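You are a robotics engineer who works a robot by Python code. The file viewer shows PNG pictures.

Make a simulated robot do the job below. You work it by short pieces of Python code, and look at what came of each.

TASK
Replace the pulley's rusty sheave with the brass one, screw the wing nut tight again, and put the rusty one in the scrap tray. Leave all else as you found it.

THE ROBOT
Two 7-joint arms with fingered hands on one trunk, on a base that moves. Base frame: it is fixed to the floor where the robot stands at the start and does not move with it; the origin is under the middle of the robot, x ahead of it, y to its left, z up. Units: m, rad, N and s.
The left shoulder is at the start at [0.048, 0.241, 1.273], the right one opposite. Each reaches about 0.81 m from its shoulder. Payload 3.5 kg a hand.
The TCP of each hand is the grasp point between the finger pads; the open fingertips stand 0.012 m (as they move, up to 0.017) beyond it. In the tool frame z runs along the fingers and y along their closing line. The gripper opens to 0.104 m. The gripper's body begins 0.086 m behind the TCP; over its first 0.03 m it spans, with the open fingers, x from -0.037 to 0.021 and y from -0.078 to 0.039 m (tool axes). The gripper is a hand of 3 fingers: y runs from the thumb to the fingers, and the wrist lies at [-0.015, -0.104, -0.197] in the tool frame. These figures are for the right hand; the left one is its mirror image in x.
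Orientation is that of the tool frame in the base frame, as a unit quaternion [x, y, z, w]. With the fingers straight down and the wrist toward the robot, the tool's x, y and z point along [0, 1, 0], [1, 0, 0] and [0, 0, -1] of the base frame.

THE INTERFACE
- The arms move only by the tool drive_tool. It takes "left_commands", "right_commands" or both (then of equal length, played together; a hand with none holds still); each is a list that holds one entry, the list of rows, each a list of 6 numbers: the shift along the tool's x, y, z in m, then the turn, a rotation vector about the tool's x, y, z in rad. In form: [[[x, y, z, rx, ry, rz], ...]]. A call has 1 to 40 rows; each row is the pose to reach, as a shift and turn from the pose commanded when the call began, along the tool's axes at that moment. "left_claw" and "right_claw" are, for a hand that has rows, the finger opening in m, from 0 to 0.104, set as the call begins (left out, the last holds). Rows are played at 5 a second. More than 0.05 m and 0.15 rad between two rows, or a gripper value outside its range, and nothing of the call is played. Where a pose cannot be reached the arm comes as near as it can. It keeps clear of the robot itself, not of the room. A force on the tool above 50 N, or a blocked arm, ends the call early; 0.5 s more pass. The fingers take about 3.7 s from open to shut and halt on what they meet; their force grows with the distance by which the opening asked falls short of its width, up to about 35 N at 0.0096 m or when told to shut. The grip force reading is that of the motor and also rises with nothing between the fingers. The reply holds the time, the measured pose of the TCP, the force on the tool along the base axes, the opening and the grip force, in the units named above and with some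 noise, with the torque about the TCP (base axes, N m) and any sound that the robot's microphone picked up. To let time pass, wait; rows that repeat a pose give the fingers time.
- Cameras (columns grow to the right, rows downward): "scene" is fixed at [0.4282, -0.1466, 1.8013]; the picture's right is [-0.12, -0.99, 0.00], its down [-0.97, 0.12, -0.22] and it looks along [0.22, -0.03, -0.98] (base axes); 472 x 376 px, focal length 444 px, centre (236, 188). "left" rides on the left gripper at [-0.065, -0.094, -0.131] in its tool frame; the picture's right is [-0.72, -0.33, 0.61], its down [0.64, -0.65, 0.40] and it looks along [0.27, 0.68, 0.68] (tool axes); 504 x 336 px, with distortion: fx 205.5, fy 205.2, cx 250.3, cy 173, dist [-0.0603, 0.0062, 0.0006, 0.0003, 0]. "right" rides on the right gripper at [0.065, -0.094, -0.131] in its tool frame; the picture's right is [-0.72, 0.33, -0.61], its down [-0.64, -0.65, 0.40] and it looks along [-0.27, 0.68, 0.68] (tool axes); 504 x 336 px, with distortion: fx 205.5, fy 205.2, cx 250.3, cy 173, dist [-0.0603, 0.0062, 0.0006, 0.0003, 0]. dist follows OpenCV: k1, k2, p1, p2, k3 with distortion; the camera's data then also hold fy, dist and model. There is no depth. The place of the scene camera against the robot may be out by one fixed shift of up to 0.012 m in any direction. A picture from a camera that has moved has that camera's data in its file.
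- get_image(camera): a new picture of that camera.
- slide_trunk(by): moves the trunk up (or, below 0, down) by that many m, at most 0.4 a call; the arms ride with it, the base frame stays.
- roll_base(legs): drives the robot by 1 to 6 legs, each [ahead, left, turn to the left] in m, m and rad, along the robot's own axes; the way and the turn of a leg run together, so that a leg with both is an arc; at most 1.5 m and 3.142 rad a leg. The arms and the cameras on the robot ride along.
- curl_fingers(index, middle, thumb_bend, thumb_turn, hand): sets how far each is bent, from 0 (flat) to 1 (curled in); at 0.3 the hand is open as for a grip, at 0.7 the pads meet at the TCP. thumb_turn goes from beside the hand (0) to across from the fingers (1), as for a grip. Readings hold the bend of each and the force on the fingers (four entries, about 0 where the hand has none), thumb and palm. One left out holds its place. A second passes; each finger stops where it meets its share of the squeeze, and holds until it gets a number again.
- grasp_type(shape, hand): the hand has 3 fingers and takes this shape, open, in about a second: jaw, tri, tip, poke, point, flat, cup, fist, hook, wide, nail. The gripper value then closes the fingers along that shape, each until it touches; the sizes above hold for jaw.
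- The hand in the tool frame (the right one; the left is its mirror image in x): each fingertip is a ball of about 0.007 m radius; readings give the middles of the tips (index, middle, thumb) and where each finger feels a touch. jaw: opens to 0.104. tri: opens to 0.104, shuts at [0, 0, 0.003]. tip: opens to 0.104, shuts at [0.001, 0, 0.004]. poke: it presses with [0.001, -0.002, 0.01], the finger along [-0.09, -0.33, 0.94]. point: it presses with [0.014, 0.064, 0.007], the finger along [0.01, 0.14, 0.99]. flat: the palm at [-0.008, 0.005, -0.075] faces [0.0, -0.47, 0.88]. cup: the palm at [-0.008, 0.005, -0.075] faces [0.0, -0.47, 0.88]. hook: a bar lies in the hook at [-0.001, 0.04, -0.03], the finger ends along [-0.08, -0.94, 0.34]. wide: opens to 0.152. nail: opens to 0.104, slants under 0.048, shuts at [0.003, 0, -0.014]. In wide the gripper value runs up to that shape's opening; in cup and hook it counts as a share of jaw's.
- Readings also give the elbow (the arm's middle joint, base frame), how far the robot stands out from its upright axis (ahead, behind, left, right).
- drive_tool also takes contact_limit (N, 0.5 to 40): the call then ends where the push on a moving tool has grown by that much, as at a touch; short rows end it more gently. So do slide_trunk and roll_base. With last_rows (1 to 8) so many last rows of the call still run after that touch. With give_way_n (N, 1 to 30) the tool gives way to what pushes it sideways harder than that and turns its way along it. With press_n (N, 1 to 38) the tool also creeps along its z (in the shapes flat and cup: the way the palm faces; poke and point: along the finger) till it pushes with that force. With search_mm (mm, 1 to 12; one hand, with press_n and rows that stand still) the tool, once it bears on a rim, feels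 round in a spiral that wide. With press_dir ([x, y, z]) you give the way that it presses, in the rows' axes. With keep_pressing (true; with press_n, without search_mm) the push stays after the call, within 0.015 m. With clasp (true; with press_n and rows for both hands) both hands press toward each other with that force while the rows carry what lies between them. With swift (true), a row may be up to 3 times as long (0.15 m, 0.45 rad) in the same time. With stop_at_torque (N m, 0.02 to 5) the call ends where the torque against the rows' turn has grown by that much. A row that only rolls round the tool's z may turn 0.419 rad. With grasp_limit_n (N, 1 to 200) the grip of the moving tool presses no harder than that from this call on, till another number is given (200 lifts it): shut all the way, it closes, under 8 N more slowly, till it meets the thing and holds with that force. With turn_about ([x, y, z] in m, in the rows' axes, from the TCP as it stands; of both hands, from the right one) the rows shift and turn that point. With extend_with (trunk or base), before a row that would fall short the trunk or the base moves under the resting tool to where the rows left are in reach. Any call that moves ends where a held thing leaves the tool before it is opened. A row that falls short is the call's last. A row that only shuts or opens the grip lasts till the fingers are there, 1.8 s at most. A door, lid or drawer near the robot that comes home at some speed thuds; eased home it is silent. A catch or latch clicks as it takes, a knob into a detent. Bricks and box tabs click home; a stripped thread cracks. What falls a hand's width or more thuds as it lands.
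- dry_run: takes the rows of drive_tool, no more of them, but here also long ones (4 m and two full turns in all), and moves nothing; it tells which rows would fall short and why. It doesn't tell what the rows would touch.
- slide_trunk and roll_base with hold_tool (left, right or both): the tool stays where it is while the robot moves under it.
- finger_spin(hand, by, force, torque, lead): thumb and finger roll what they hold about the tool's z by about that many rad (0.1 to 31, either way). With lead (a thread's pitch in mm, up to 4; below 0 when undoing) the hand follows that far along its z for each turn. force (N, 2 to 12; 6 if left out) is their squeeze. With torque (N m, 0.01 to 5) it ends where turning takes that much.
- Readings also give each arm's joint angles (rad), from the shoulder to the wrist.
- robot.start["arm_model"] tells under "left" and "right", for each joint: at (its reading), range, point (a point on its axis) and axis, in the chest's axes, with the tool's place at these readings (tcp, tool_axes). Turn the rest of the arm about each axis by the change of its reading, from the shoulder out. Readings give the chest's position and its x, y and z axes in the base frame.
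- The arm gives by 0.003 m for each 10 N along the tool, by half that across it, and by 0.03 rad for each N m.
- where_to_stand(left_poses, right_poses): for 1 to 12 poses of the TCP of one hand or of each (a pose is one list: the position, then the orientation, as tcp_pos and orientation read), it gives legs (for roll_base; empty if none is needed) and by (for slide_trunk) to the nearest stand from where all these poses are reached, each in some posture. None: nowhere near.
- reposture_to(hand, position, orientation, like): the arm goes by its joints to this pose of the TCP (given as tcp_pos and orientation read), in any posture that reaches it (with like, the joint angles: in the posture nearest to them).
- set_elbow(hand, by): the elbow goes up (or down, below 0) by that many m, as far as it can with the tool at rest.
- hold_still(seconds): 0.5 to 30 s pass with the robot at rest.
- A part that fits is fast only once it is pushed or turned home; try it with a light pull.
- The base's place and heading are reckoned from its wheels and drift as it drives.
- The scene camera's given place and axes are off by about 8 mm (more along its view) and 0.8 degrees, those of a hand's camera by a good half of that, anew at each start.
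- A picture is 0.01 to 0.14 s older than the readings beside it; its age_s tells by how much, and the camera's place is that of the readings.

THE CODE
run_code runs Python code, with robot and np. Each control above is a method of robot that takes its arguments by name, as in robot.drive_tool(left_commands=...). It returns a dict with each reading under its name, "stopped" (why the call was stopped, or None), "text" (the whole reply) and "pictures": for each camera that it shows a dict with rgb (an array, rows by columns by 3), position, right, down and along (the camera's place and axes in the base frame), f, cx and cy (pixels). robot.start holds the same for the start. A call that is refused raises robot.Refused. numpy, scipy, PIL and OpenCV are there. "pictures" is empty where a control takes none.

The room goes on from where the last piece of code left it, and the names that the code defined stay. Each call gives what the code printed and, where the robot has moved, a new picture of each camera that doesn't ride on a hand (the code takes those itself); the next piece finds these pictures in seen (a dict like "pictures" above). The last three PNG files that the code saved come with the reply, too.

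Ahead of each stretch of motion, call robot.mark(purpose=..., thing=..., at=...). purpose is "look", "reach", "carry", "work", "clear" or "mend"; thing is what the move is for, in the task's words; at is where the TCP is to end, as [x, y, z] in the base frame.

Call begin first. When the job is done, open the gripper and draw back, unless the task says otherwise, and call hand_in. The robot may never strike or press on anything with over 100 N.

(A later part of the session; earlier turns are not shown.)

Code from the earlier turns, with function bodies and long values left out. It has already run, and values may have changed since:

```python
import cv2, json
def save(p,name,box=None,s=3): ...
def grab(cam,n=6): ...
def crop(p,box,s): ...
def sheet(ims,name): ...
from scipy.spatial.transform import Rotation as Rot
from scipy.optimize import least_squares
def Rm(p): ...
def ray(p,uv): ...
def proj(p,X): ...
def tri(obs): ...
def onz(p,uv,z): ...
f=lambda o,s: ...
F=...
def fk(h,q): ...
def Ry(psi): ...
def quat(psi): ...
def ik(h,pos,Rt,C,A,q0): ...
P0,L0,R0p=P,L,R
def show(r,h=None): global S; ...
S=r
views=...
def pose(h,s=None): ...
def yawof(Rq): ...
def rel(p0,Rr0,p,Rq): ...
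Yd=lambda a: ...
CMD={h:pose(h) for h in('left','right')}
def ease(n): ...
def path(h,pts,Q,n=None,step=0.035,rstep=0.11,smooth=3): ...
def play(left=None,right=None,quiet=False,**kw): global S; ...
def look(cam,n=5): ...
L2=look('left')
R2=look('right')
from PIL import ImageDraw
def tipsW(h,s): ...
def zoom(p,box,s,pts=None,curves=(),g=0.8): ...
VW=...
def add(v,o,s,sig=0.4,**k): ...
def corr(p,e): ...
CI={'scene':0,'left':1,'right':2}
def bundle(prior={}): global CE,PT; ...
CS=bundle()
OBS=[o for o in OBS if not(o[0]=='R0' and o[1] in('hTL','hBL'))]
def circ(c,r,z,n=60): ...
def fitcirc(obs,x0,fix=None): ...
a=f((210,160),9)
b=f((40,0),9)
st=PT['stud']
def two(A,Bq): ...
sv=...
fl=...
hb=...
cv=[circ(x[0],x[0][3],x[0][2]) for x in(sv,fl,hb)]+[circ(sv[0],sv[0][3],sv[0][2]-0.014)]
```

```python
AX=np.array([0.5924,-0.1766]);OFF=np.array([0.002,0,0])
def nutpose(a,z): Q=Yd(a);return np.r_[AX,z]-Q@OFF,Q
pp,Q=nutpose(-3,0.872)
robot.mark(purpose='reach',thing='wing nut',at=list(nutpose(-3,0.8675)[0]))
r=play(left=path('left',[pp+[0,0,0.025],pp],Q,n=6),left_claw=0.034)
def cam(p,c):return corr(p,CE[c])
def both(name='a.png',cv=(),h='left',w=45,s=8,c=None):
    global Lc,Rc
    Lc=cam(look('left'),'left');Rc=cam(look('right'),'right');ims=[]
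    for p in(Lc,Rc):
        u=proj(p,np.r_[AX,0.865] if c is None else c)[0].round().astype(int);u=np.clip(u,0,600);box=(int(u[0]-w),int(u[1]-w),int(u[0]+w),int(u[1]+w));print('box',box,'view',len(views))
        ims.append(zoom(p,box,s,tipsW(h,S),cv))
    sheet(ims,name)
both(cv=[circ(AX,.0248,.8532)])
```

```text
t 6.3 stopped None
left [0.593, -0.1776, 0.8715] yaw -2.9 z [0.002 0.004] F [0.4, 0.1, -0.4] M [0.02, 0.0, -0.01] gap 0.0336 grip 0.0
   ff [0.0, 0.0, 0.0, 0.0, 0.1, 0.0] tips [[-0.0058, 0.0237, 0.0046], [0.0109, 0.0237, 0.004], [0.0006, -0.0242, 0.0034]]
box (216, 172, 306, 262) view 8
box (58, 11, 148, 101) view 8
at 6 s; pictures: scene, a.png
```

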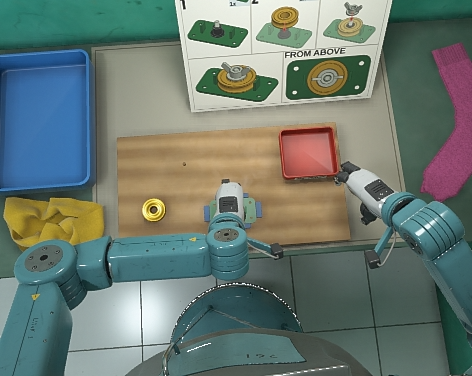

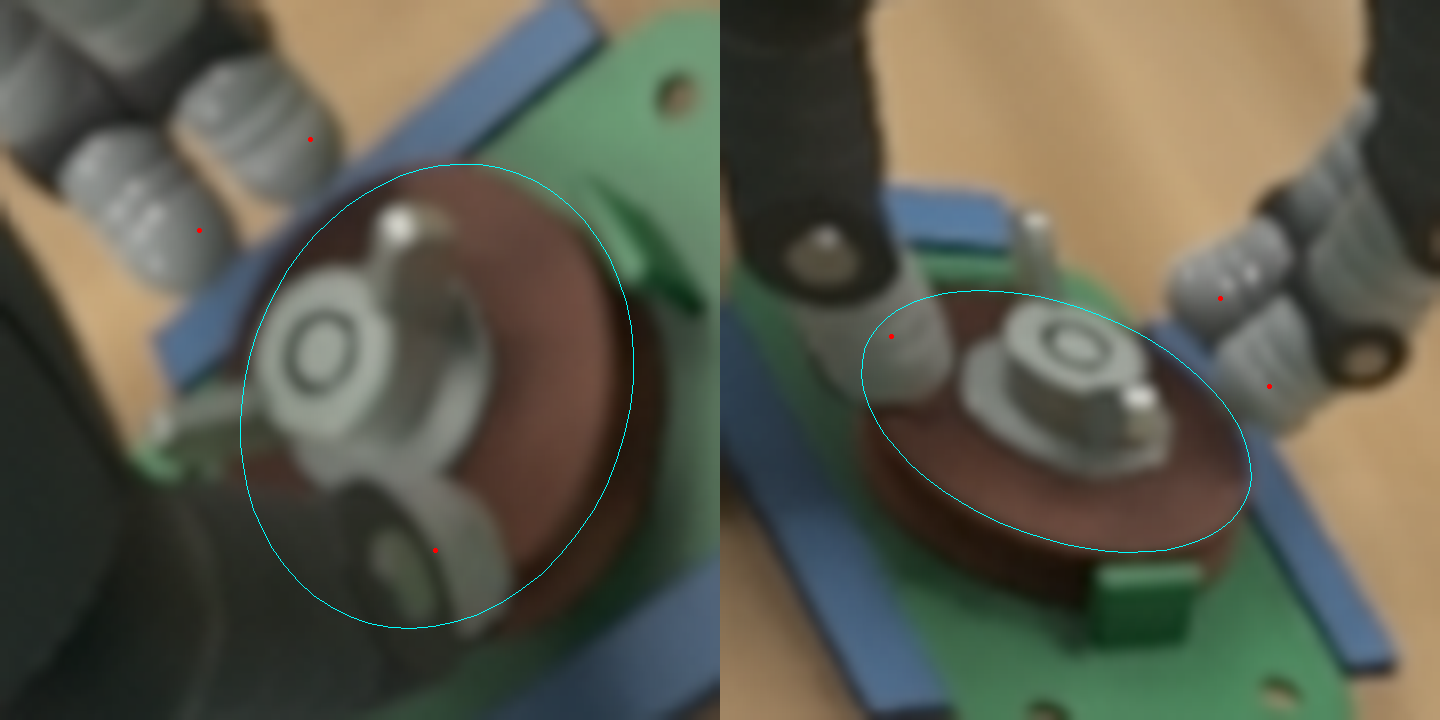

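```python
VW['L3']=views[6];VW['R3']=views[7]
add('L3',(216,172),8,stud=(322,353),wR=(397,226),wL=(158,428),TR=(678,97),c2=(152,343))
add('L3',(216,172),8,1.0,left_0=(277,143),left_1=(172,232))
add('R3',(58,11),8,stud=(355,346),wL=(316,218),wR=(418,396),TR=(560,693),c1=(675,657))
add('R3',(58,11),8,1.0,left_0=(548,378),left_1=(492,290));add('R3',(58,11),8,2.0,left_2=(173,345))
def blob(p,u,sign,rad=3):
    g=cv2.GaussianBlur(p['rgb'].mean(2),(0,0),0.7)*sign
    x,y=int(u[0]),int(u[1]);w=g[y-4:y+5,x-4:x+5];j,i=np.unravel_index(w.argmax(),w.shape);x+=i-4;y+=j-4
    w=g[y-rad:y+rad+1,x-rad:x+rad+1];w=np.clip(w-(w.max()+w.min())/2,0,None);yy,xx=np.mgrid[-rad:rad+1,-rad:rad+1]
    return np.array([x+.5+(w*xx).sum()/w.sum(),y+.5+(w*yy).sum()/w.sum()])
for n in('hTL','hBL'):
    u=proj(Lc,PT[n])[0];print(n,u)
    if u[1]>9: v=blob(Lc,u,1,4);print(v);OBS.append(('L3',n,v,0.4))
CS=bundle()
save(Lc,'l.png',s=3)
```

```text
hTL [250.4245  -9.1217]
hBL [279.0029  23.0275]
[277.4811  23.0661]
{'scene': array([ 0.0078, -0.0009,  0.011 , -0.002 ,  0.0088,  0.0075]), 'left': array([ 0.0024,  0.0013,  0.0084, -0.0008,  0.0007,  0.006 ]), 'right': array([ 0.0012, -0.0049,  0.0117, -0.0049, -0.0013, -0.0013])} [ 0.002  -0.0019 -0.0007] rms 0.5641666117990642
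BL [ 0.577  -0.1378  0.8367] [0.0007 0.0008 0.0011]
BR [ 0.5731 -0.2156  0.8377] [0.0007 0.0006 0.0011]
TL [ 0.6113 -0.1394  0.8378] [0.0009 0.0007 0.0013]
TR [ 0.6071 -0.2173  0.8372] [0.0007 0.0006 0.001 ]
bBL [0.526  0.0737 0.8305] [0.0015 0.0018 0.0031]
bTL [0.7939 0.0604 0.8311] [0.003  0.002  0.0038]
brass [ 0.6155 -0.0089  0.8486] [0.001  0.001  0.0013]
c1 [ 0.6274 -0.2157  0.8395] [0.0008 0.0006 0.001 ]
c2 [ 0.6319 -0.1433  0.839 ] [0.0008 0.0007 0.001 ]
c3 [ 0.6053 -0.2408  0.8389] [0.0008 0.0006 0.0011]
c4 [ 0.5719 -0.2385  0.8387] [0.0007 0.0006 0.0011]
c5 [ 0.5519 -0.2116  0.8386] [0.0007 0.0006 0.0011]
c6 [ 0.5559 -0.1399  0.8384] [0.0007 0.0007 0.001 ]
hBL [ 0.8435 -0.3513  0.8534] [0.0013 0.0009 0.0011]
hBR [ 0.8386 -0.4945  0.8527] [0.0022 0.0021 0.0028]
hTL [ 0.8751 -0.3523  0.9068] [0.0014 0.0009 0.0012]
hTR [ 0.8688 -0.495   0.9079] [0.0023 0.0025 0.0034]
kTL [ 0.9856 -0.1202  1.0856] [0.0018 0.0012 0.0013]
kTR [ 0.9649 -0.5345  1.0861] [0.0046 0.002  0.0016]
spot [ 0.7122 -0.0837  0.8355] [0.001  0.0008 0.0011]
stud [ 0.592  -0.1773  0.8672] [0.0007 0.0006 0.0009]
wL [ 0.5935 -0.1611  0.8739] [0.0007 0.0007 0.0009]
wR [ 0.5915 -0.1938  0.8746] [0.0007 0.0006 0.0009]
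L2 left_0 [ 0.5 -0.6]
L2 left_1 [-0.5 -0.4]
L2 left_2 [-2.3 -0.3]
R2 left_0 [0.5 0.8]
R2 left_1 [1.3 0.3]
R2 left_2 [-1.3 -2.1]
R2 right_0 [-0.3 -1.2]
R2 right_1 [-1.3 -0.6]
R2 right_2 [-0.9 -1.9]
L0 c6 [-0.  -0.7]
R0 c3 [ 0.2 -0.8]
L3 left_0 [0.8 0. ]
L3 left_1 [0.1 0.3]
R3 left_0 [-0.1  0.7]
R3 left_1 [0.7 0.7]
R3 left_2 [-0.5 -1.6]
at 6 s; pictures: l.png
```

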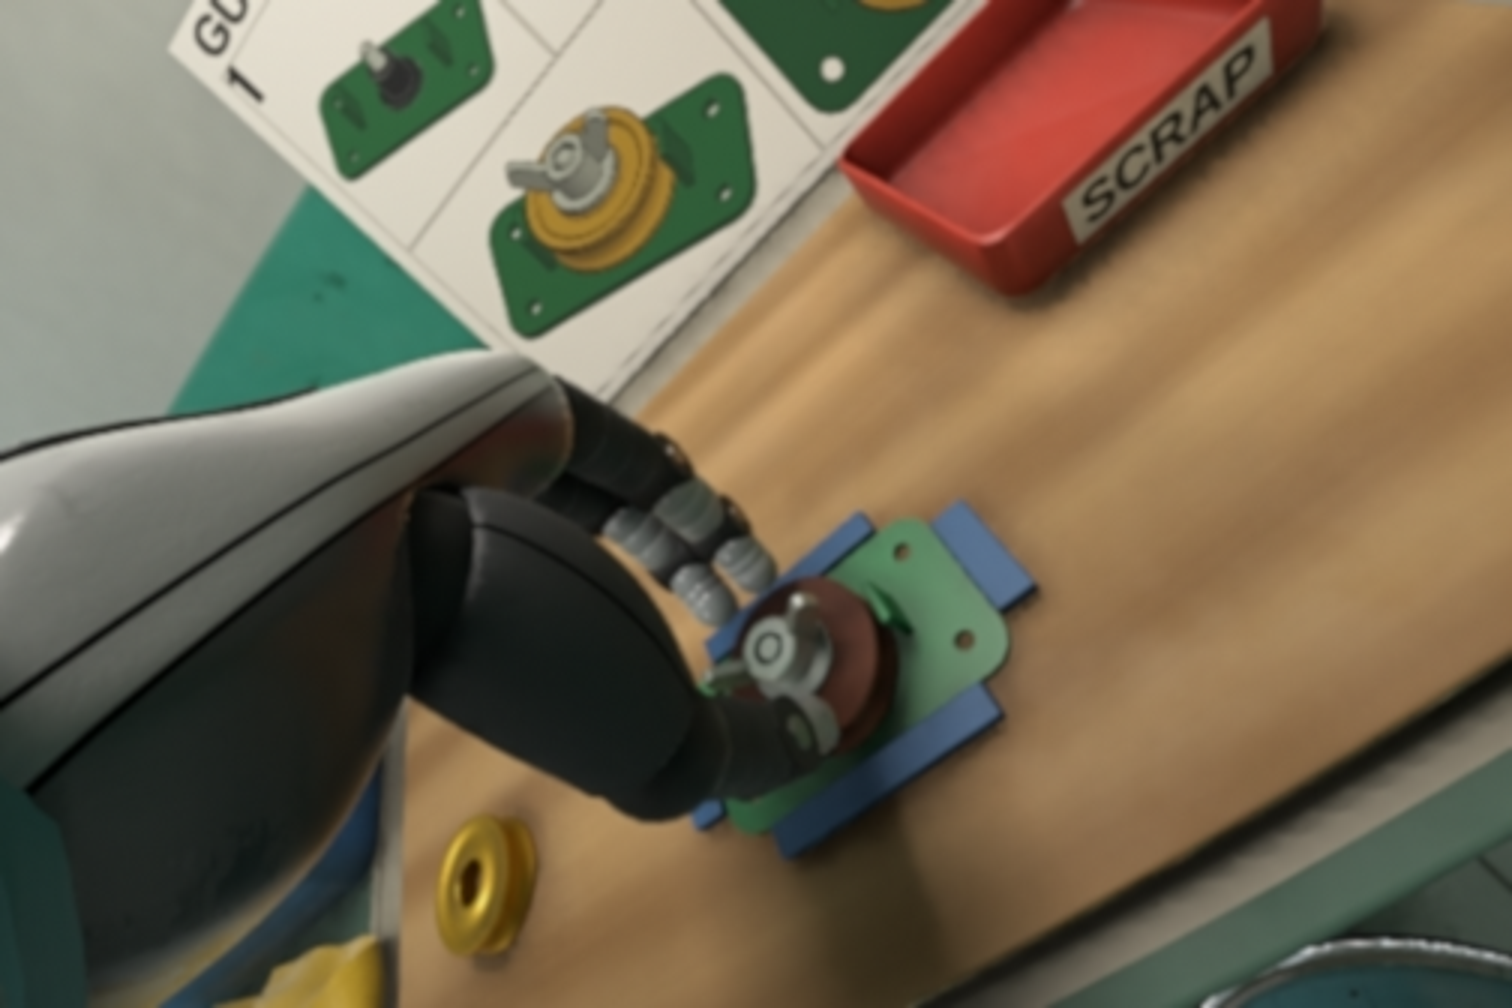

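```python
CMD['left']=(pose('left')[0],CMD['left'][1])
AX=np.array([0.5920,-0.1773]);ZN=0.8688
pp,Q=nutpose(-3,ZN)
r=play(left=[(pp,Q)]*6,left_claw=0.0,grasp_limit_n=28)
print(r['text'][:900])
both(cv=[circ(AX,.0248,.8543)])
```

```text
t 8.0 stopped None
left [0.5922, -0.1811, 0.8704] yaw -3.1 z [ 0.003 -0.   ] F [1.3, -5.5, -0.5] M [-0.02, 0.01, -0.04] gap 0.012 grip 28.4
   ff [20.3, 9.9, 0.0, 0.1, 22.3, 0.0] tips [[-0.0034, 0.0098, 0.0033], [0.0122, 0.0124, 0.0033], [-0.0021, -0.0093, 0.0025]]
t: 8.0
left_tcp_pos: [0.5922, -0.1811, 0.8704]
left_orientation: [0.726, 0.688, 0.001, 0.001]
left_contact_force: [1.3, -5.5, -0.5]
left_mean force: [0.29, -0.76, 0.41]
left_moment: [-0.02, 0.01, -0.04]
left_finger_gap: 0.012
left_grip_force: 28.4
left_shape: jaw
left_bend: [0.69, 0.67, 0.66, 1.0]
left_finger forces: [20.3, 9.9, 0.0, 0.1, 22.3, 0.0]
left_fingertips: [[-0.0034, 0.0098, 0.0033], [0.0122, 0.0124, 0.0033], [-0.0021, -0.0093, 0.0025]]
left_touch: [[-0.0012, 0.0072, 0.0035], [0.01, 0.0081, 0.0029], [-0.0004, -0.0047, 0.002]]
left_joint angles: [0.934, 0.166, -1.587, 1.815, 0.204, -1.611, 1.559]
left_elbow: [0.485, 0.1175, 1.076]
right_tcp_pos: [0.5688, -0.4111, 0.9389]
right_orientation: [0.573, 0.82, -0.001, -0.002]
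right_contact_force: [-0.7, -0.6, 0.0]
right_mean force: [-0.06, -0.09, -0.1]
right_moment: [0.02, 0.01, 0.0]
right_finger_gap: 0.0703
right_grip_force: 0.0
right
box (206, 171, 296, 261) view 10
box (56, 10, 146, 100) view 10
at 8 s; pictures: scene, a.png
```

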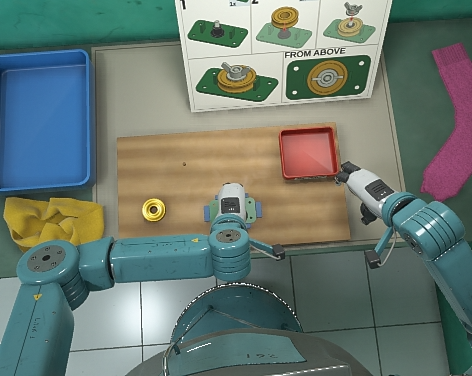

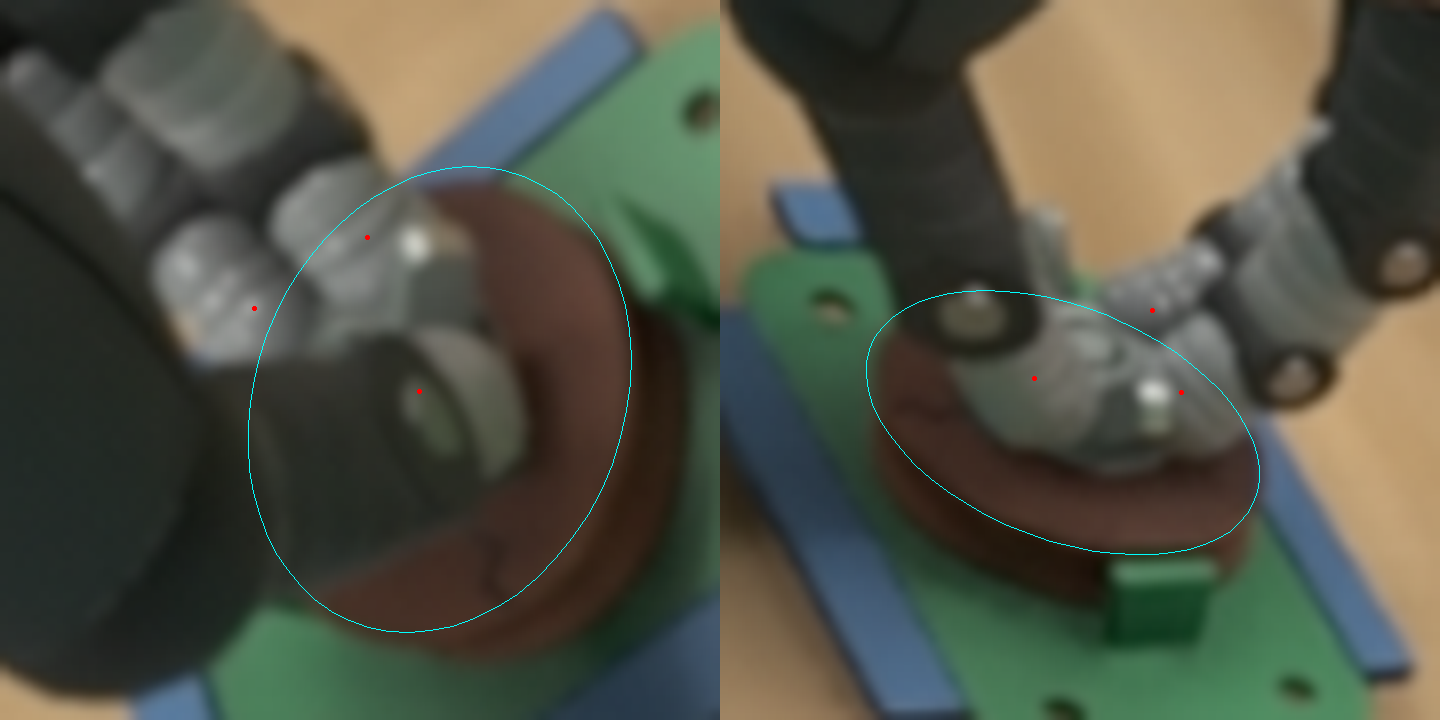

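```python
robot.mark(purpose='work',thing='wing nut',at=[0.592,-0.177,0.87])
def turn(da,dz=0,n=None,off=None,dxy=(0,0),tail=0,**kw):
    global S
    off=OFF if off is None else np.array(off)
    p0,Q0=CMD['left'];n=n or int(np.ceil(abs(np.radians(da))/0.33))
    sh=Q0.T@np.array([dxy[0],dxy[1],dz])
    us=list(ease(n))+[1]*tail
    rows=[[float(x) for x in np.r_[sh*u,0,0,-np.radians(da)*u]] for u in us]
    r=robot.drive_tool(left_commands=[rows],turn_about=[float(x) for x in off],**kw);S=r
    Q=Q0@Rot.from_rotvec([0,0,-np.radians(da)]).as_matrix()
    CMD['left']=(p0+Q0@(off+sh)-Q@off,Q)
    if r['stopped'] or 'press_n' in kw: CMD['left']=pose('left')
    show(r,'left');print('   touch',r.get('left_touch'),'R',r['right_tcp_pos'],'base',r['robot x, y, heading'],'chest',r['chest position'],'allow',r.get("left joints allow a turn about the tool's z of"))
    ex=[l for l in r['text'].split('\n') if not l.startswith(('t:','left_','right','trunk','robot x','stands','chest','left joints'))]
    if ex:print('   >>',ex)
    return r
r=turn(18,n=4,off=[0.0035,0,0],dxy=(0,-0.001),stop_at_torque=0.8)
both()
```

```text
t 9.3 stopped None
left [0.5959, -0.1855, 0.8711] yaw 14.6 z [ 0.009 -0.012] F [4.3, -11.5, 2.5] M [-0.09, -0.1, -0.15] gap 0.0092 grip 27.8
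   ff [25.1, 20.3, 0.0, 0.1, 27.2, 0.0] tips [[-0.0015, 0.0053, 0.0014], [0.0099, 0.0144, 0.0033], [0.0024, -0.0079, 0.0016]]
   touch [[0.0034, 0.0042, 0.0071], [0.0085, 0.0097, 0.0049], [0.0027, -0.004, 0.0016]] R [0.5691, -0.4113, 0.9388] base [0.2102, -0.1432, 0.002] chest [0.2374, -0.1436, 1.2753] allow [1.745, -0.349]
box (203, 178, 293, 268) view 12
box (56, 10, 146, 100) view 12
at 9 s; pictures: scene, a.png
```

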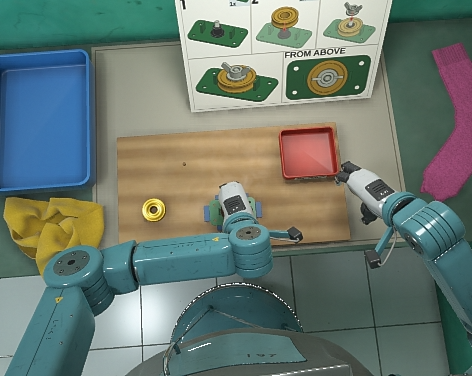

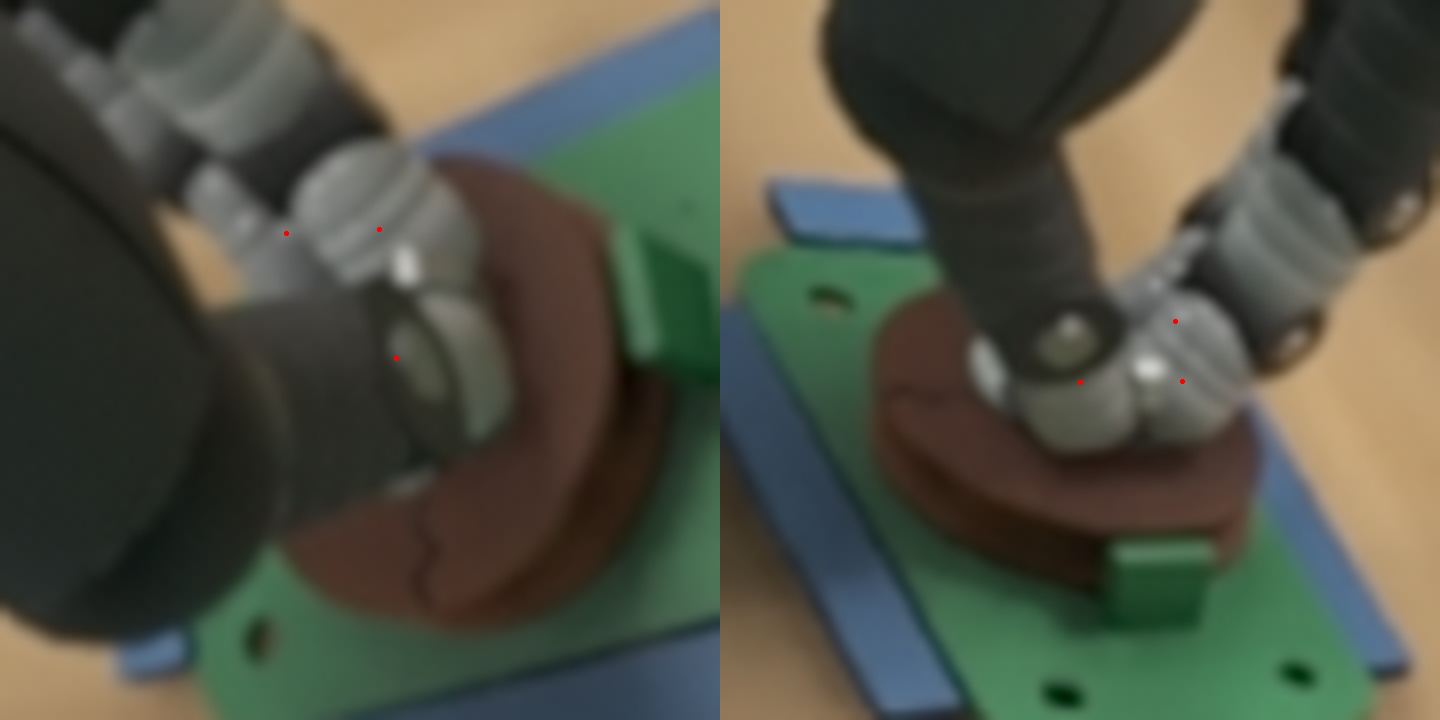

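```python
sheet([zoom(views[9]['p'],(40,15,160,130),6),zoom(views[11]['p'],(40,15,160,130),6)],'a.png')
zoom(views[10]['p'],(190,150,370,300),7).save('l.png')
print(S['text'])
```

```text
t: 9.3
left_tcp_pos: [0.5959, -0.1855, 0.8711]
left_orientation: [0.611, 0.791, -0.002, 0.007]
left_contact_force: [4.3, -11.5, 2.5]
left_moment: [-0.09, -0.1, -0.15]
left_finger_gap: 0.0092
left_grip_force: 27.8
left_shape: jaw
left_bend: [0.71, 0.66, 0.67, 1.0]
left_finger forces: [25.1, 20.3, 0.0, 0.1, 27.2, 0.0]
left_fingertips: [[-0.0015, 0.0053, 0.0014], [0.0099, 0.0144, 0.0033], [0.0024, -0.0079, 0.0016]]
left_touch: [[0.0034, 0.0042, 0.0071], [0.0085, 0.0097, 0.0049], [0.0027, -0.004, 0.0016]]
left_joint angles: [0.866, 0.051, -1.515, 1.705, 0.145, -1.805, 1.74]
left_elbow: [0.4739, 0.0867, 1.0586]
right_tcp_pos: [0.5691, -0.4113, 0.9388]
right_orientation: [0.573, 0.82, -0.001, -0.002]
right_contact_force: [0.3, 0.9, -0.4]
right_moment: [-0.02, -0.01, 0.03]
right_finger_gap: 0.0703
right_grip_force: 0.2
right_shape: jaw
right_bend: [0.43, 0.43, 0.43, 0.99]
right_finger forces: [0.0, 0.0, 0.0, 0.0, 0.0, 0.0]
right_fingertips: [[0.0057, 0.0424, 0.0041], [-0.0111, 0.0411, 0.0041], [0.0001, -0.0434, 0.0034]]
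right_joint angles: [-0.108, 0.71, -0.005, 2.379, 0.658, -1.358, 0.182]
right_elbow: [0.2422, -0.5774, 1.043]
left joints allow a turn about the tool's z of: [1.745, -0.349]
trunk travel left (down, up): [-0.368, 0.386]
robot x, y, heading: [0.2102, -0.1432, 0.002]
stands out: [0.437, 0.24, 0.299, 0.513]
chest position: [0.2374, -0.1436, 1.2753]
chest axes: [[0.9969, -0.0007, -0.0792], [0.0007, 1.0, 0.0008], [0.0792, -0.0008, 0.9969]]
at 9 s; pictures: a.png, l.png
```

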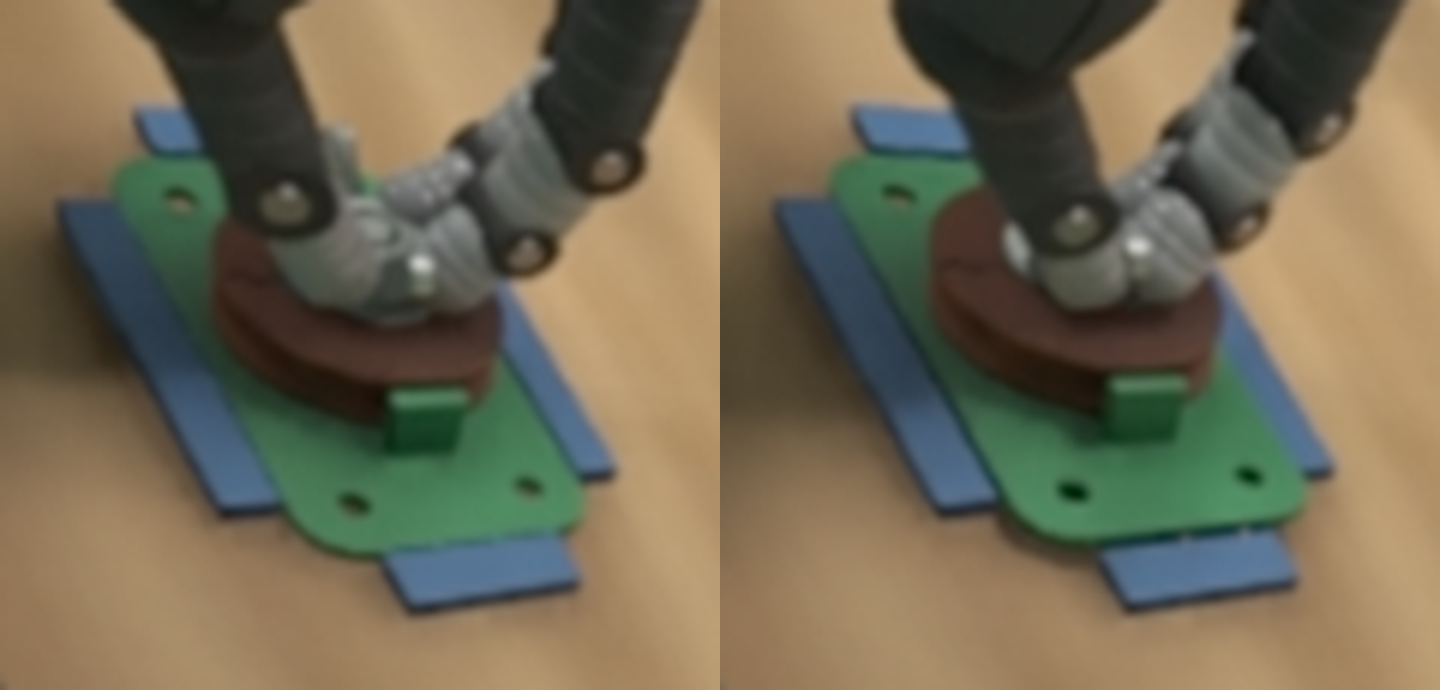

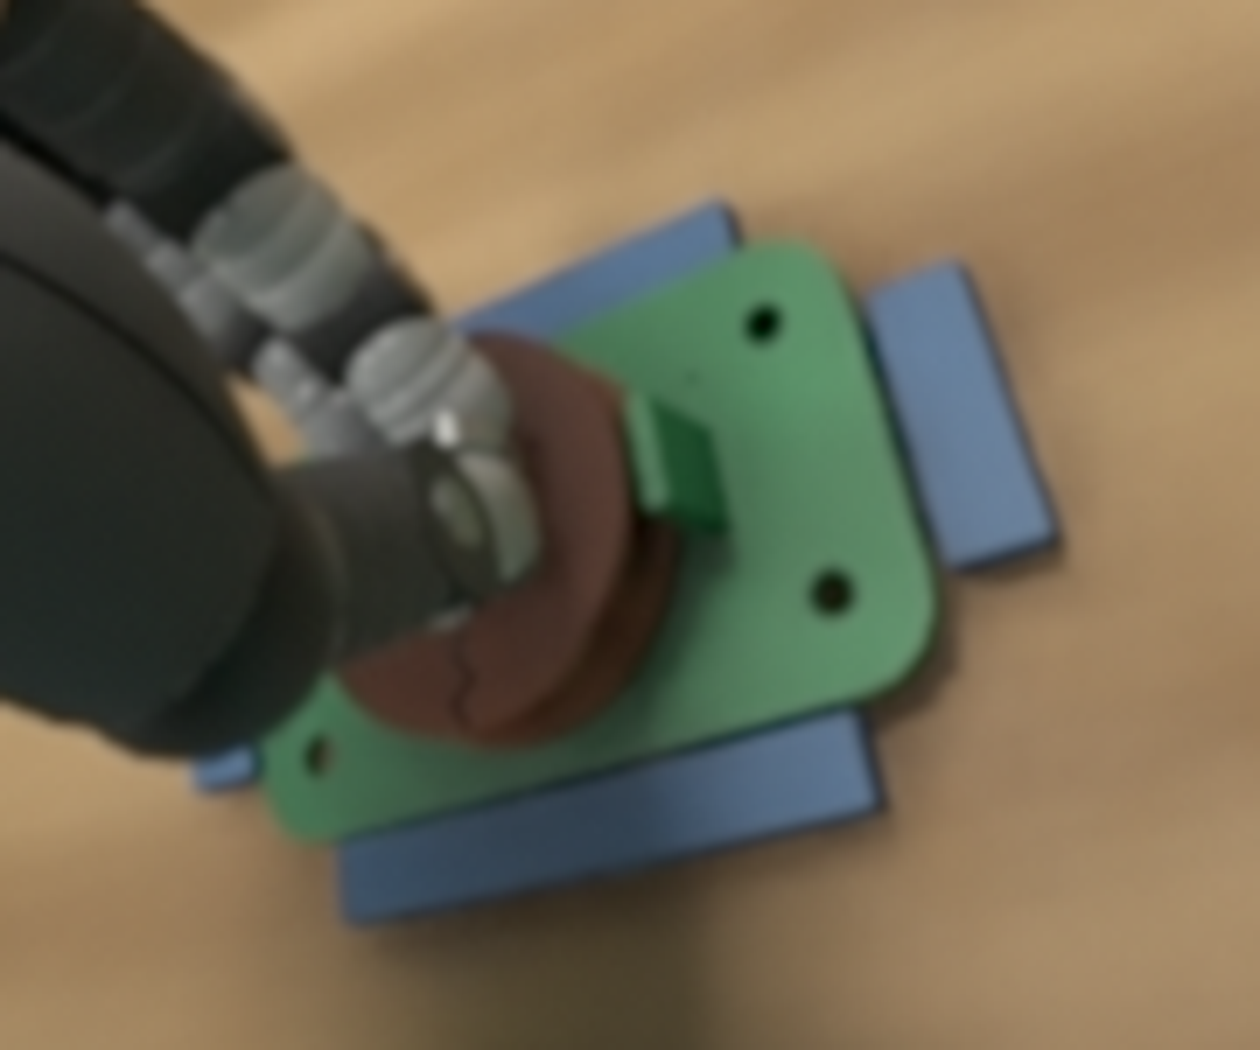

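```python
robot.mark(purpose='mend',thing='pulley',at=[0.595,-0.186,0.869])
Q=CMD['left'][1]
r=play(left=path('left',[[0.5955,-0.187,0.8688]],Q,n=3),left_claw=0.0,grasp_limit_n=6)
r=play(left=[CMD['left']]+path('left',[[0.593,-0.181,0.896]],Q,n=5),left_claw=0.05)
both(w=55,s=6)
```

```text
t 10.4 stopped None
left [0.5955, -0.1869, 0.8706] yaw 15.1 z [0.002 0.003] F [-0.2, 2.6, 0.9] M [0.03, -0.02, -0.03] gap 0.0082 grip 6.2
   ff [0.1, 6.2, 0.1, 0.0, 6.7, 0.1] tips [[-0.0056, 0.0047, 0.0012], [0.0107, 0.0146, 0.0041], [0.0006, -0.0099, 0.0019]]
t 13.1 stopped None
left [0.5911, -0.1816, 0.8954] yaw 15.0 z [0. 0.] F [-0.2, 0.6, 0.8] M [0.0, 0.01, -0.01] gap 0.0493 grip 0.1
   ff [0.1, 0.1, 0.0, 0.1, 0.1, 0.0] tips [[-0.0063, 0.0323, 0.0038], [0.011, 0.0321, 0.004], [-0.0007, -0.0332, 0.0024]]
box (214, 168, 324, 278) view 14
box (47, 2, 157, 112) view 14
at 13 s; pictures: scene, a.png
```

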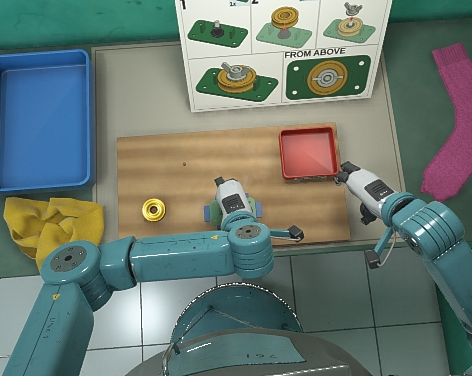

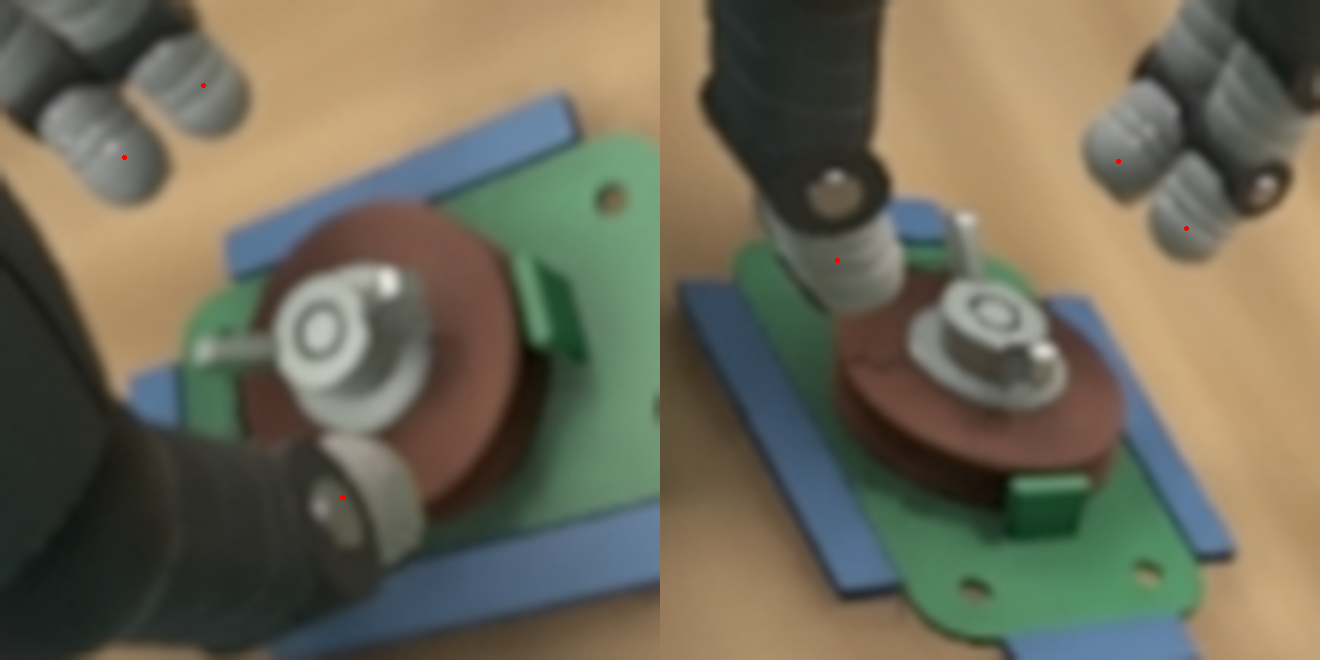

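```python
VW['L4']=views[12];VW['R4']=views[13]
add('L4',(214,168),6,stud2=(320,332),wR2=(386,283),wL2=(203,349),TR2=(611,199),c1=(563,90),c2=(222,238))
add('R4',(47,2),6,stud2=(334,314),wL2=(304,220),wR2=(382,352),TR2=(486,573),c1=(574,548),c5=(181,588),c6=(19,282),c2=(428,297))
import io,contextlib
def qb(*n,**k):
    global CS
    with contextlib.redirect_stdout(io.StringIO()): CS=bundle(**k)
    print({k:PT[k] for k in n})
qb('stud','stud2','wL','wL2','wR','wR2','TR','TR2')
robot.mark(purpose='reach',thing='wing nut',at=[0.592,-0.177,0.871])
r=robot.grasp_type(shape='tip',hand='left');show(r,'left');print(r['left_bend'])
both(w=70,s=5)
p0,Q0=CMD['left']
rows=[rel(p0,Q0,np.r_[AX,z],Yd(a)) for a,z in [(-30,.895),(-90,.89),(-145,.871),(-100,.871),(-50,.871),(0,.871),(25,.871),(35,.871),(45,.871),(55,.871),(65,.871),(75,.871)]]
print(robot.dry_run(left_commands=[rows])['text'])
```

```text
{'stud': array([ 0.5919, -0.1775,  0.8674]), 'stud2': array([ 0.592 , -0.1769,  0.8671]), 'wL': array([ 0.5934, -0.1612,  0.8741]), 'wL2': array([ 0.5951, -0.1581,  0.8712]), 'wR': array([ 0.5914, -0.1939,  0.8748]), 'wR2': array([ 0.5918, -0.1929,  0.874 ]), 'TR': array([ 0.6069, -0.2175,  0.8375]), 'TR2': array([ 0.6067, -0.2172,  0.8379])}
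t 14.0 stopped None
left [0.5912, -0.1817, 0.8953] yaw 15.0 z [0. 0.] F [0.5, 1.0, 0.1] M [-0.01, -0.01, -0.02] gap 0.0929 grip 0.1
   ff [0.0, 0.0, 0.0, 0.0, 0.0, 0.0] tips [[0.0002, 0.058, 0.0024], [0.0086, -0.003, -0.0429], [0.0004, -0.0592, 0.0021]]
[0.31, 0.9, 0.33, 0.98]
box (199, 153, 339, 293) view 16
box (32, -13, 172, 127) view 16
every row is in reach
left fingertips at the last pose, as now bent (base frame): [[0.607, -0.121, 0.869], [0.582, -0.179, 0.918], [0.576, -0.235, 0.869]]
at 17 s; pictures: scene, a.png
```

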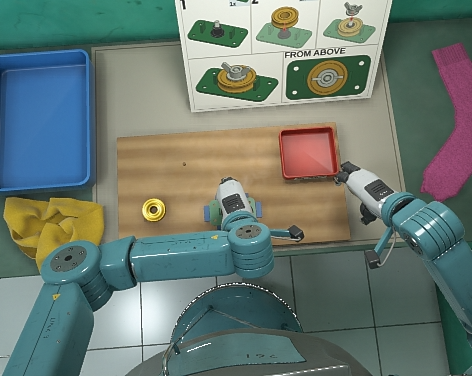

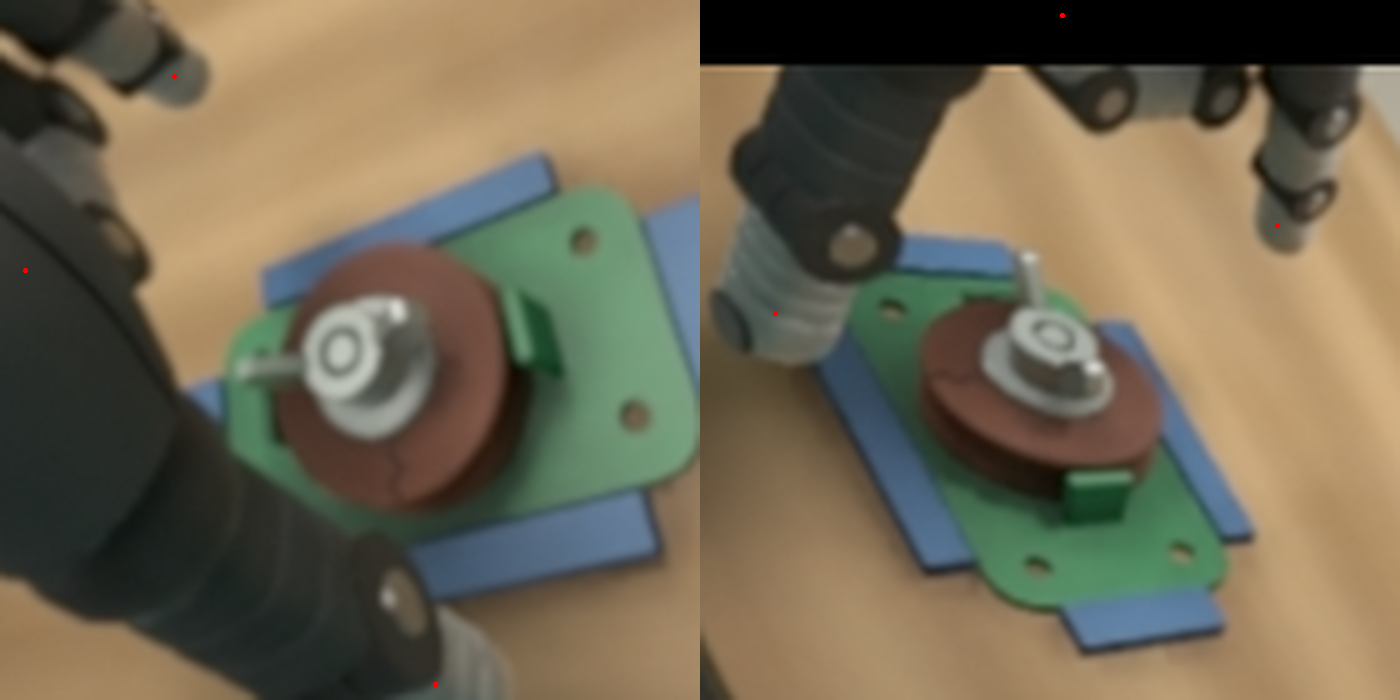

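```python
AX=np.array([0.5920,-0.1772]);OFF=np.zeros(3)
def sync(h): CMD[h]=(pose(h)[0],CMD[h][1])
sync('left')
p0=CMD['left'][0];n=10;u=ease(n)
tr=[(np.r_[p0[:2]+(AX-p0[:2])*x,p0[2]+(0.888-p0[2])*x],Yd(15-165*x)) for x in u]+[(np.r_[AX,z],Yd(-150)) for z in (0.881,0.875,0.871)]
r=play(left=tr,left_claw=0.025)
print(r['left_joint angles'],r.get("left joints allow a turn about the tool's z of"))
both(cv=[circ(AX,.0248,.8543)])
```

```text
t 22.0 stopped None
left [0.594, -0.1768, 0.8717] yaw -150.0 z [ 0.004 -0.   ] F [0.0, -0.1, -0.3] M [-0.02, 0.01, -0.01] gap 0.0238 grip 0.0
   ff [0.0, 0.0, 0.0, 0.0, 0.0, 0.1] tips [[0.0005, 0.0186, 0.0046], [0.0091, -0.0034, -0.0465], [0.0001, -0.0199, 0.0035]]
[1.264, 0.033, -1.665, 1.03, 1.948, -1.337, -1.738] [1.047, -1.047]
box (212, 170, 302, 260) view 18
box (57, 11, 147, 101) view 18
at 22 s; pictures: scene, a.png
```

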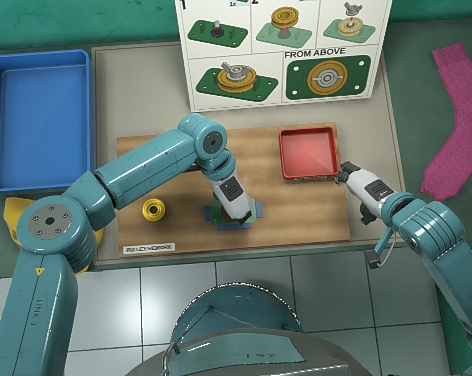

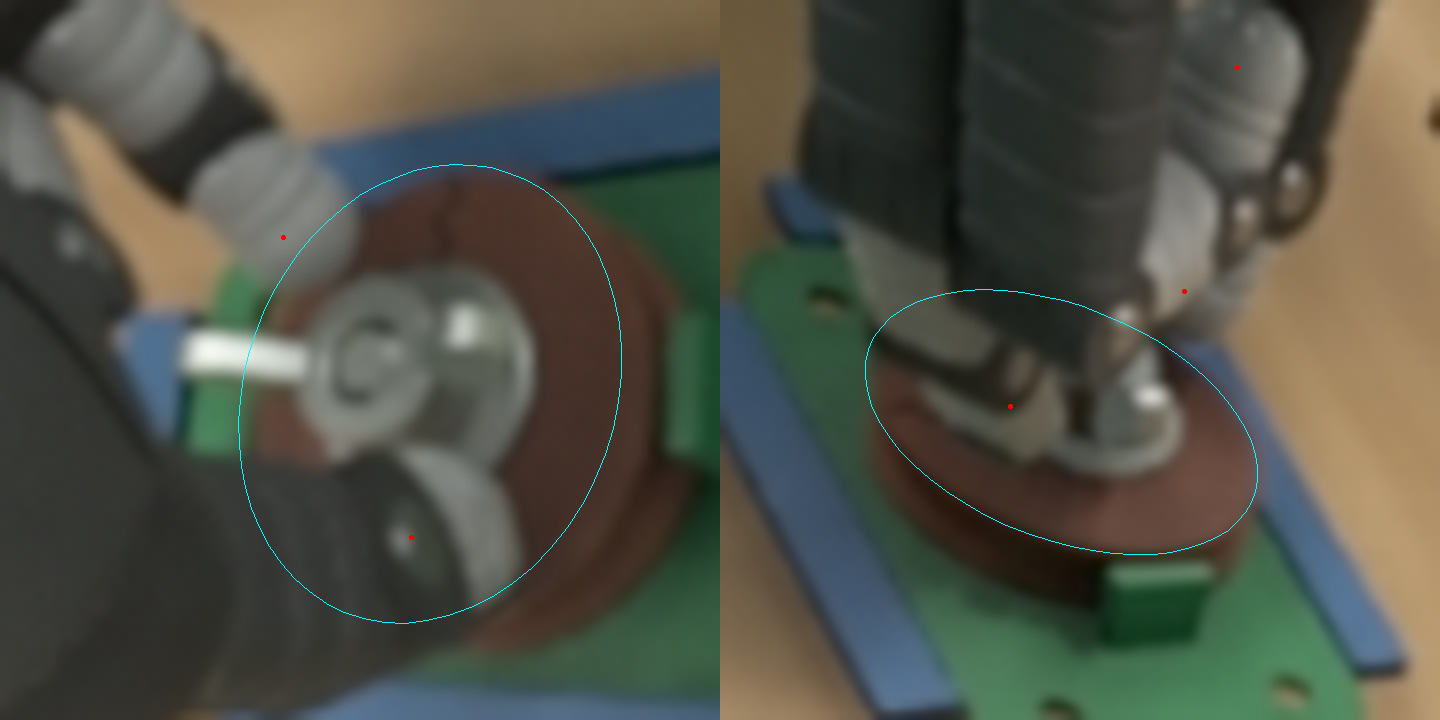

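```python
zoom(Lc,(190,130,390,300),7,[PT[k] for k in('TL','BL','BR','TR','c2','c6','c4','c5')]).save('l.png')
save(Lc,'r.png',s=2)
```

```text
at 22 s; pictures: l.png, r.png
```

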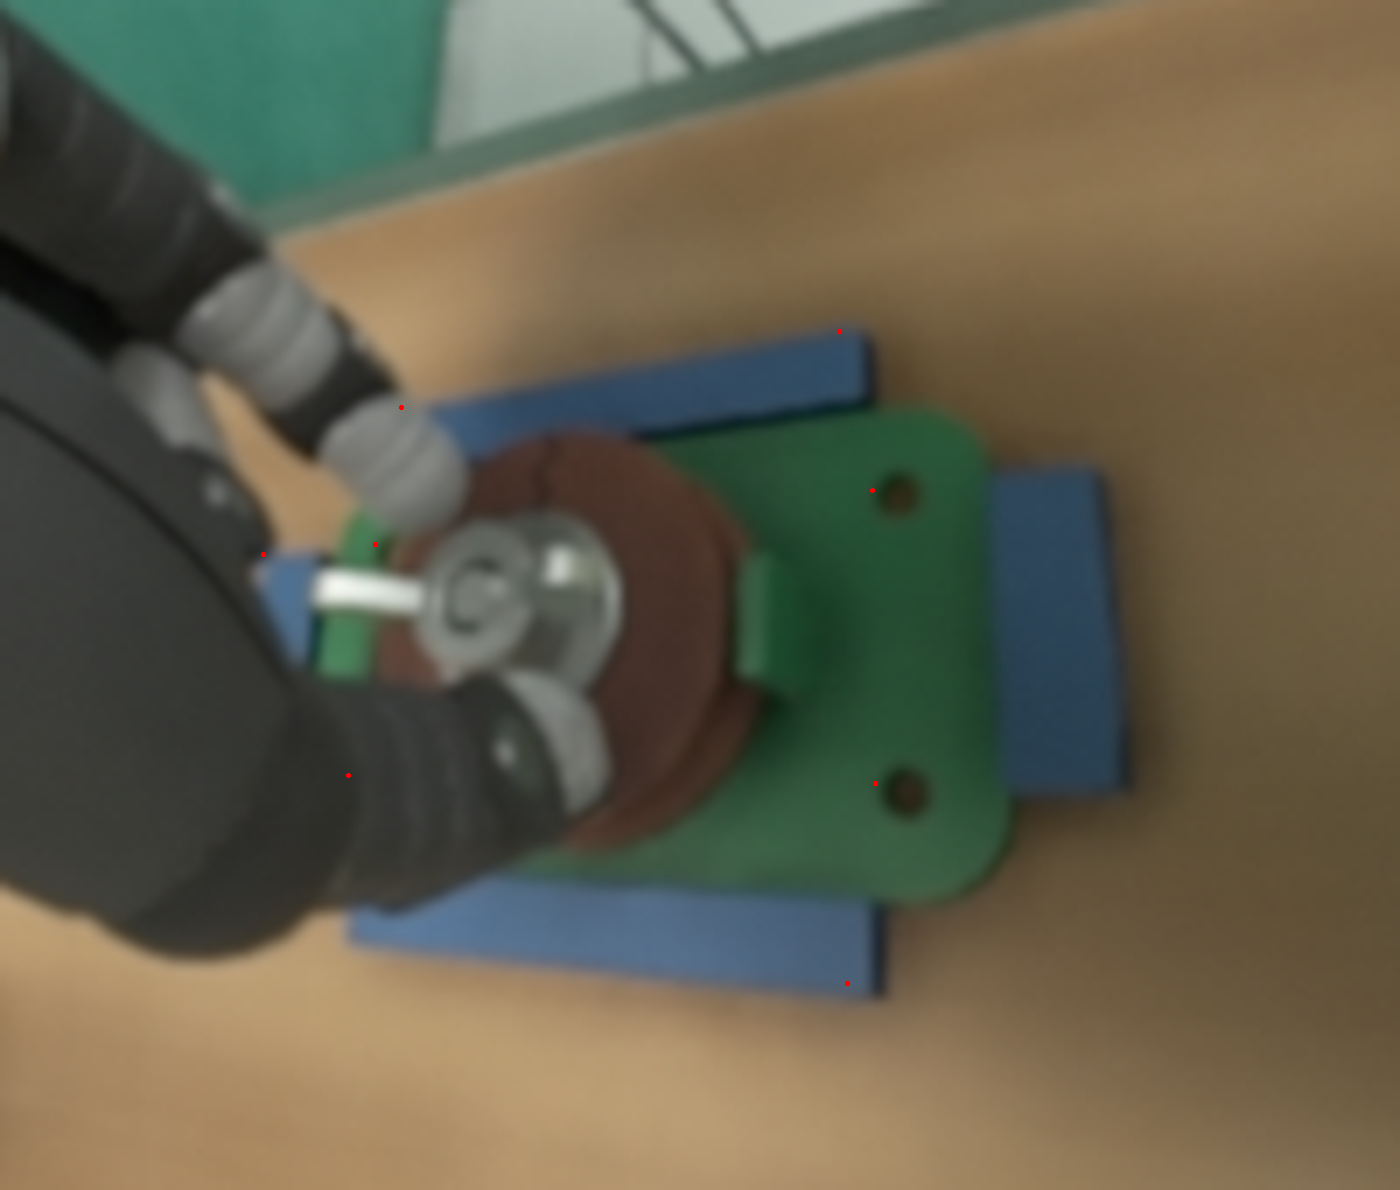

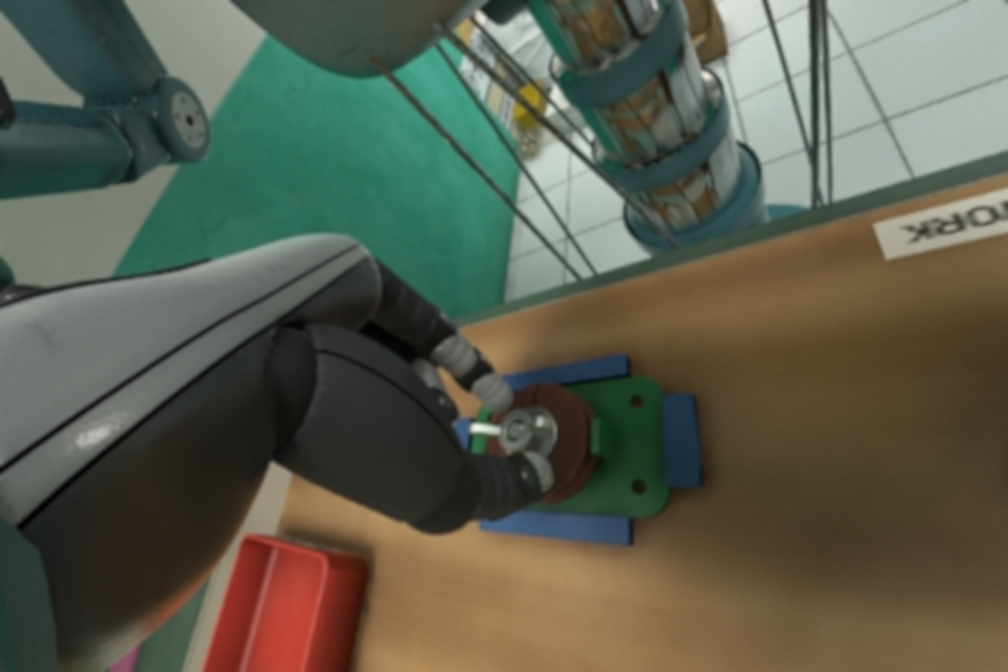

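```python
VW['L5']=views[16]
add('L5',(190,130),7,c6=(862,328),c2=(872,997),c1=(347,942),c4=(258,557),stud2=(479,595),wL2=(559,564),wR2=(324,588))
add('L5',(190,130),7,0.7,BL=(897,494),TL=(906,791))
add('L5',(190,130),7,1.0,left_0=(412,477))
qb('stud','stud2','wL2','wR2','TR2','TL','BL','BR','brass','spot');print(CE)
for o in OBS:
    if o[0]=='L5' and '_' not in o[1]:print(o[1],(proj(CS['L5'],PT[o[1]])[0]-o[2]).round(1),(proj(cam(views[16]['p'],'left'),PT[o[1]])[0]-o[2]).round(1))
```

```text
{'stud': array([ 0.5928, -0.1765,  0.8665]), 'stud2': array([ 0.5931, -0.1755,  0.8656]), 'wL2': array([ 0.594 , -0.1597,  0.8733]), 'wR2': array([ 0.5924, -0.1922,  0.8736]), 'TR2': array([ 0.6075, -0.2161,  0.8368]), 'TL': array([ 0.6122, -0.1385,  0.8365]), 'BL': array([ 0.5778, -0.1368,  0.8359]), 'BR': array([ 0.5737, -0.2148,  0.837 ]), 'brass': array([ 0.617, -0.008,  0.847]), 'spot': array([ 0.7132, -0.0831,  0.8348])}
{'scene': array([ 0.0072, -0.0016,  0.0113, -0.0026,  0.0095,  0.0102]), 'left': array([0.0012, 0.0022, 0.0104, 0.0019, 0.0049, 0.0064]), 'right': array([ 0.0008, -0.0055,  0.012 , -0.0068, -0.0013, -0.0007])}
c6 [-0.3  0.4] [-0.4  0.8]
c2 [ 0.  -0.1] [-0.2  0.1]
c1 [-0.1 -0.4] [-0.1 -0.2]
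c4 [ 1.  -0.3] [ 1.  -0.1]
stud2 [-0.  -0.1] [-0.1  0.3]
wL2 [-0.1  0.4] [-0.3  0.7]
wR2 [ 0.1 -0.1] [0.1 0.2]
BL [-0.2 -0. ] [-0.4  0.3]
TL [-0.5  0.3] [-0.7  0.6]
at 22 s; pictures: none, as the robot has not moved
```

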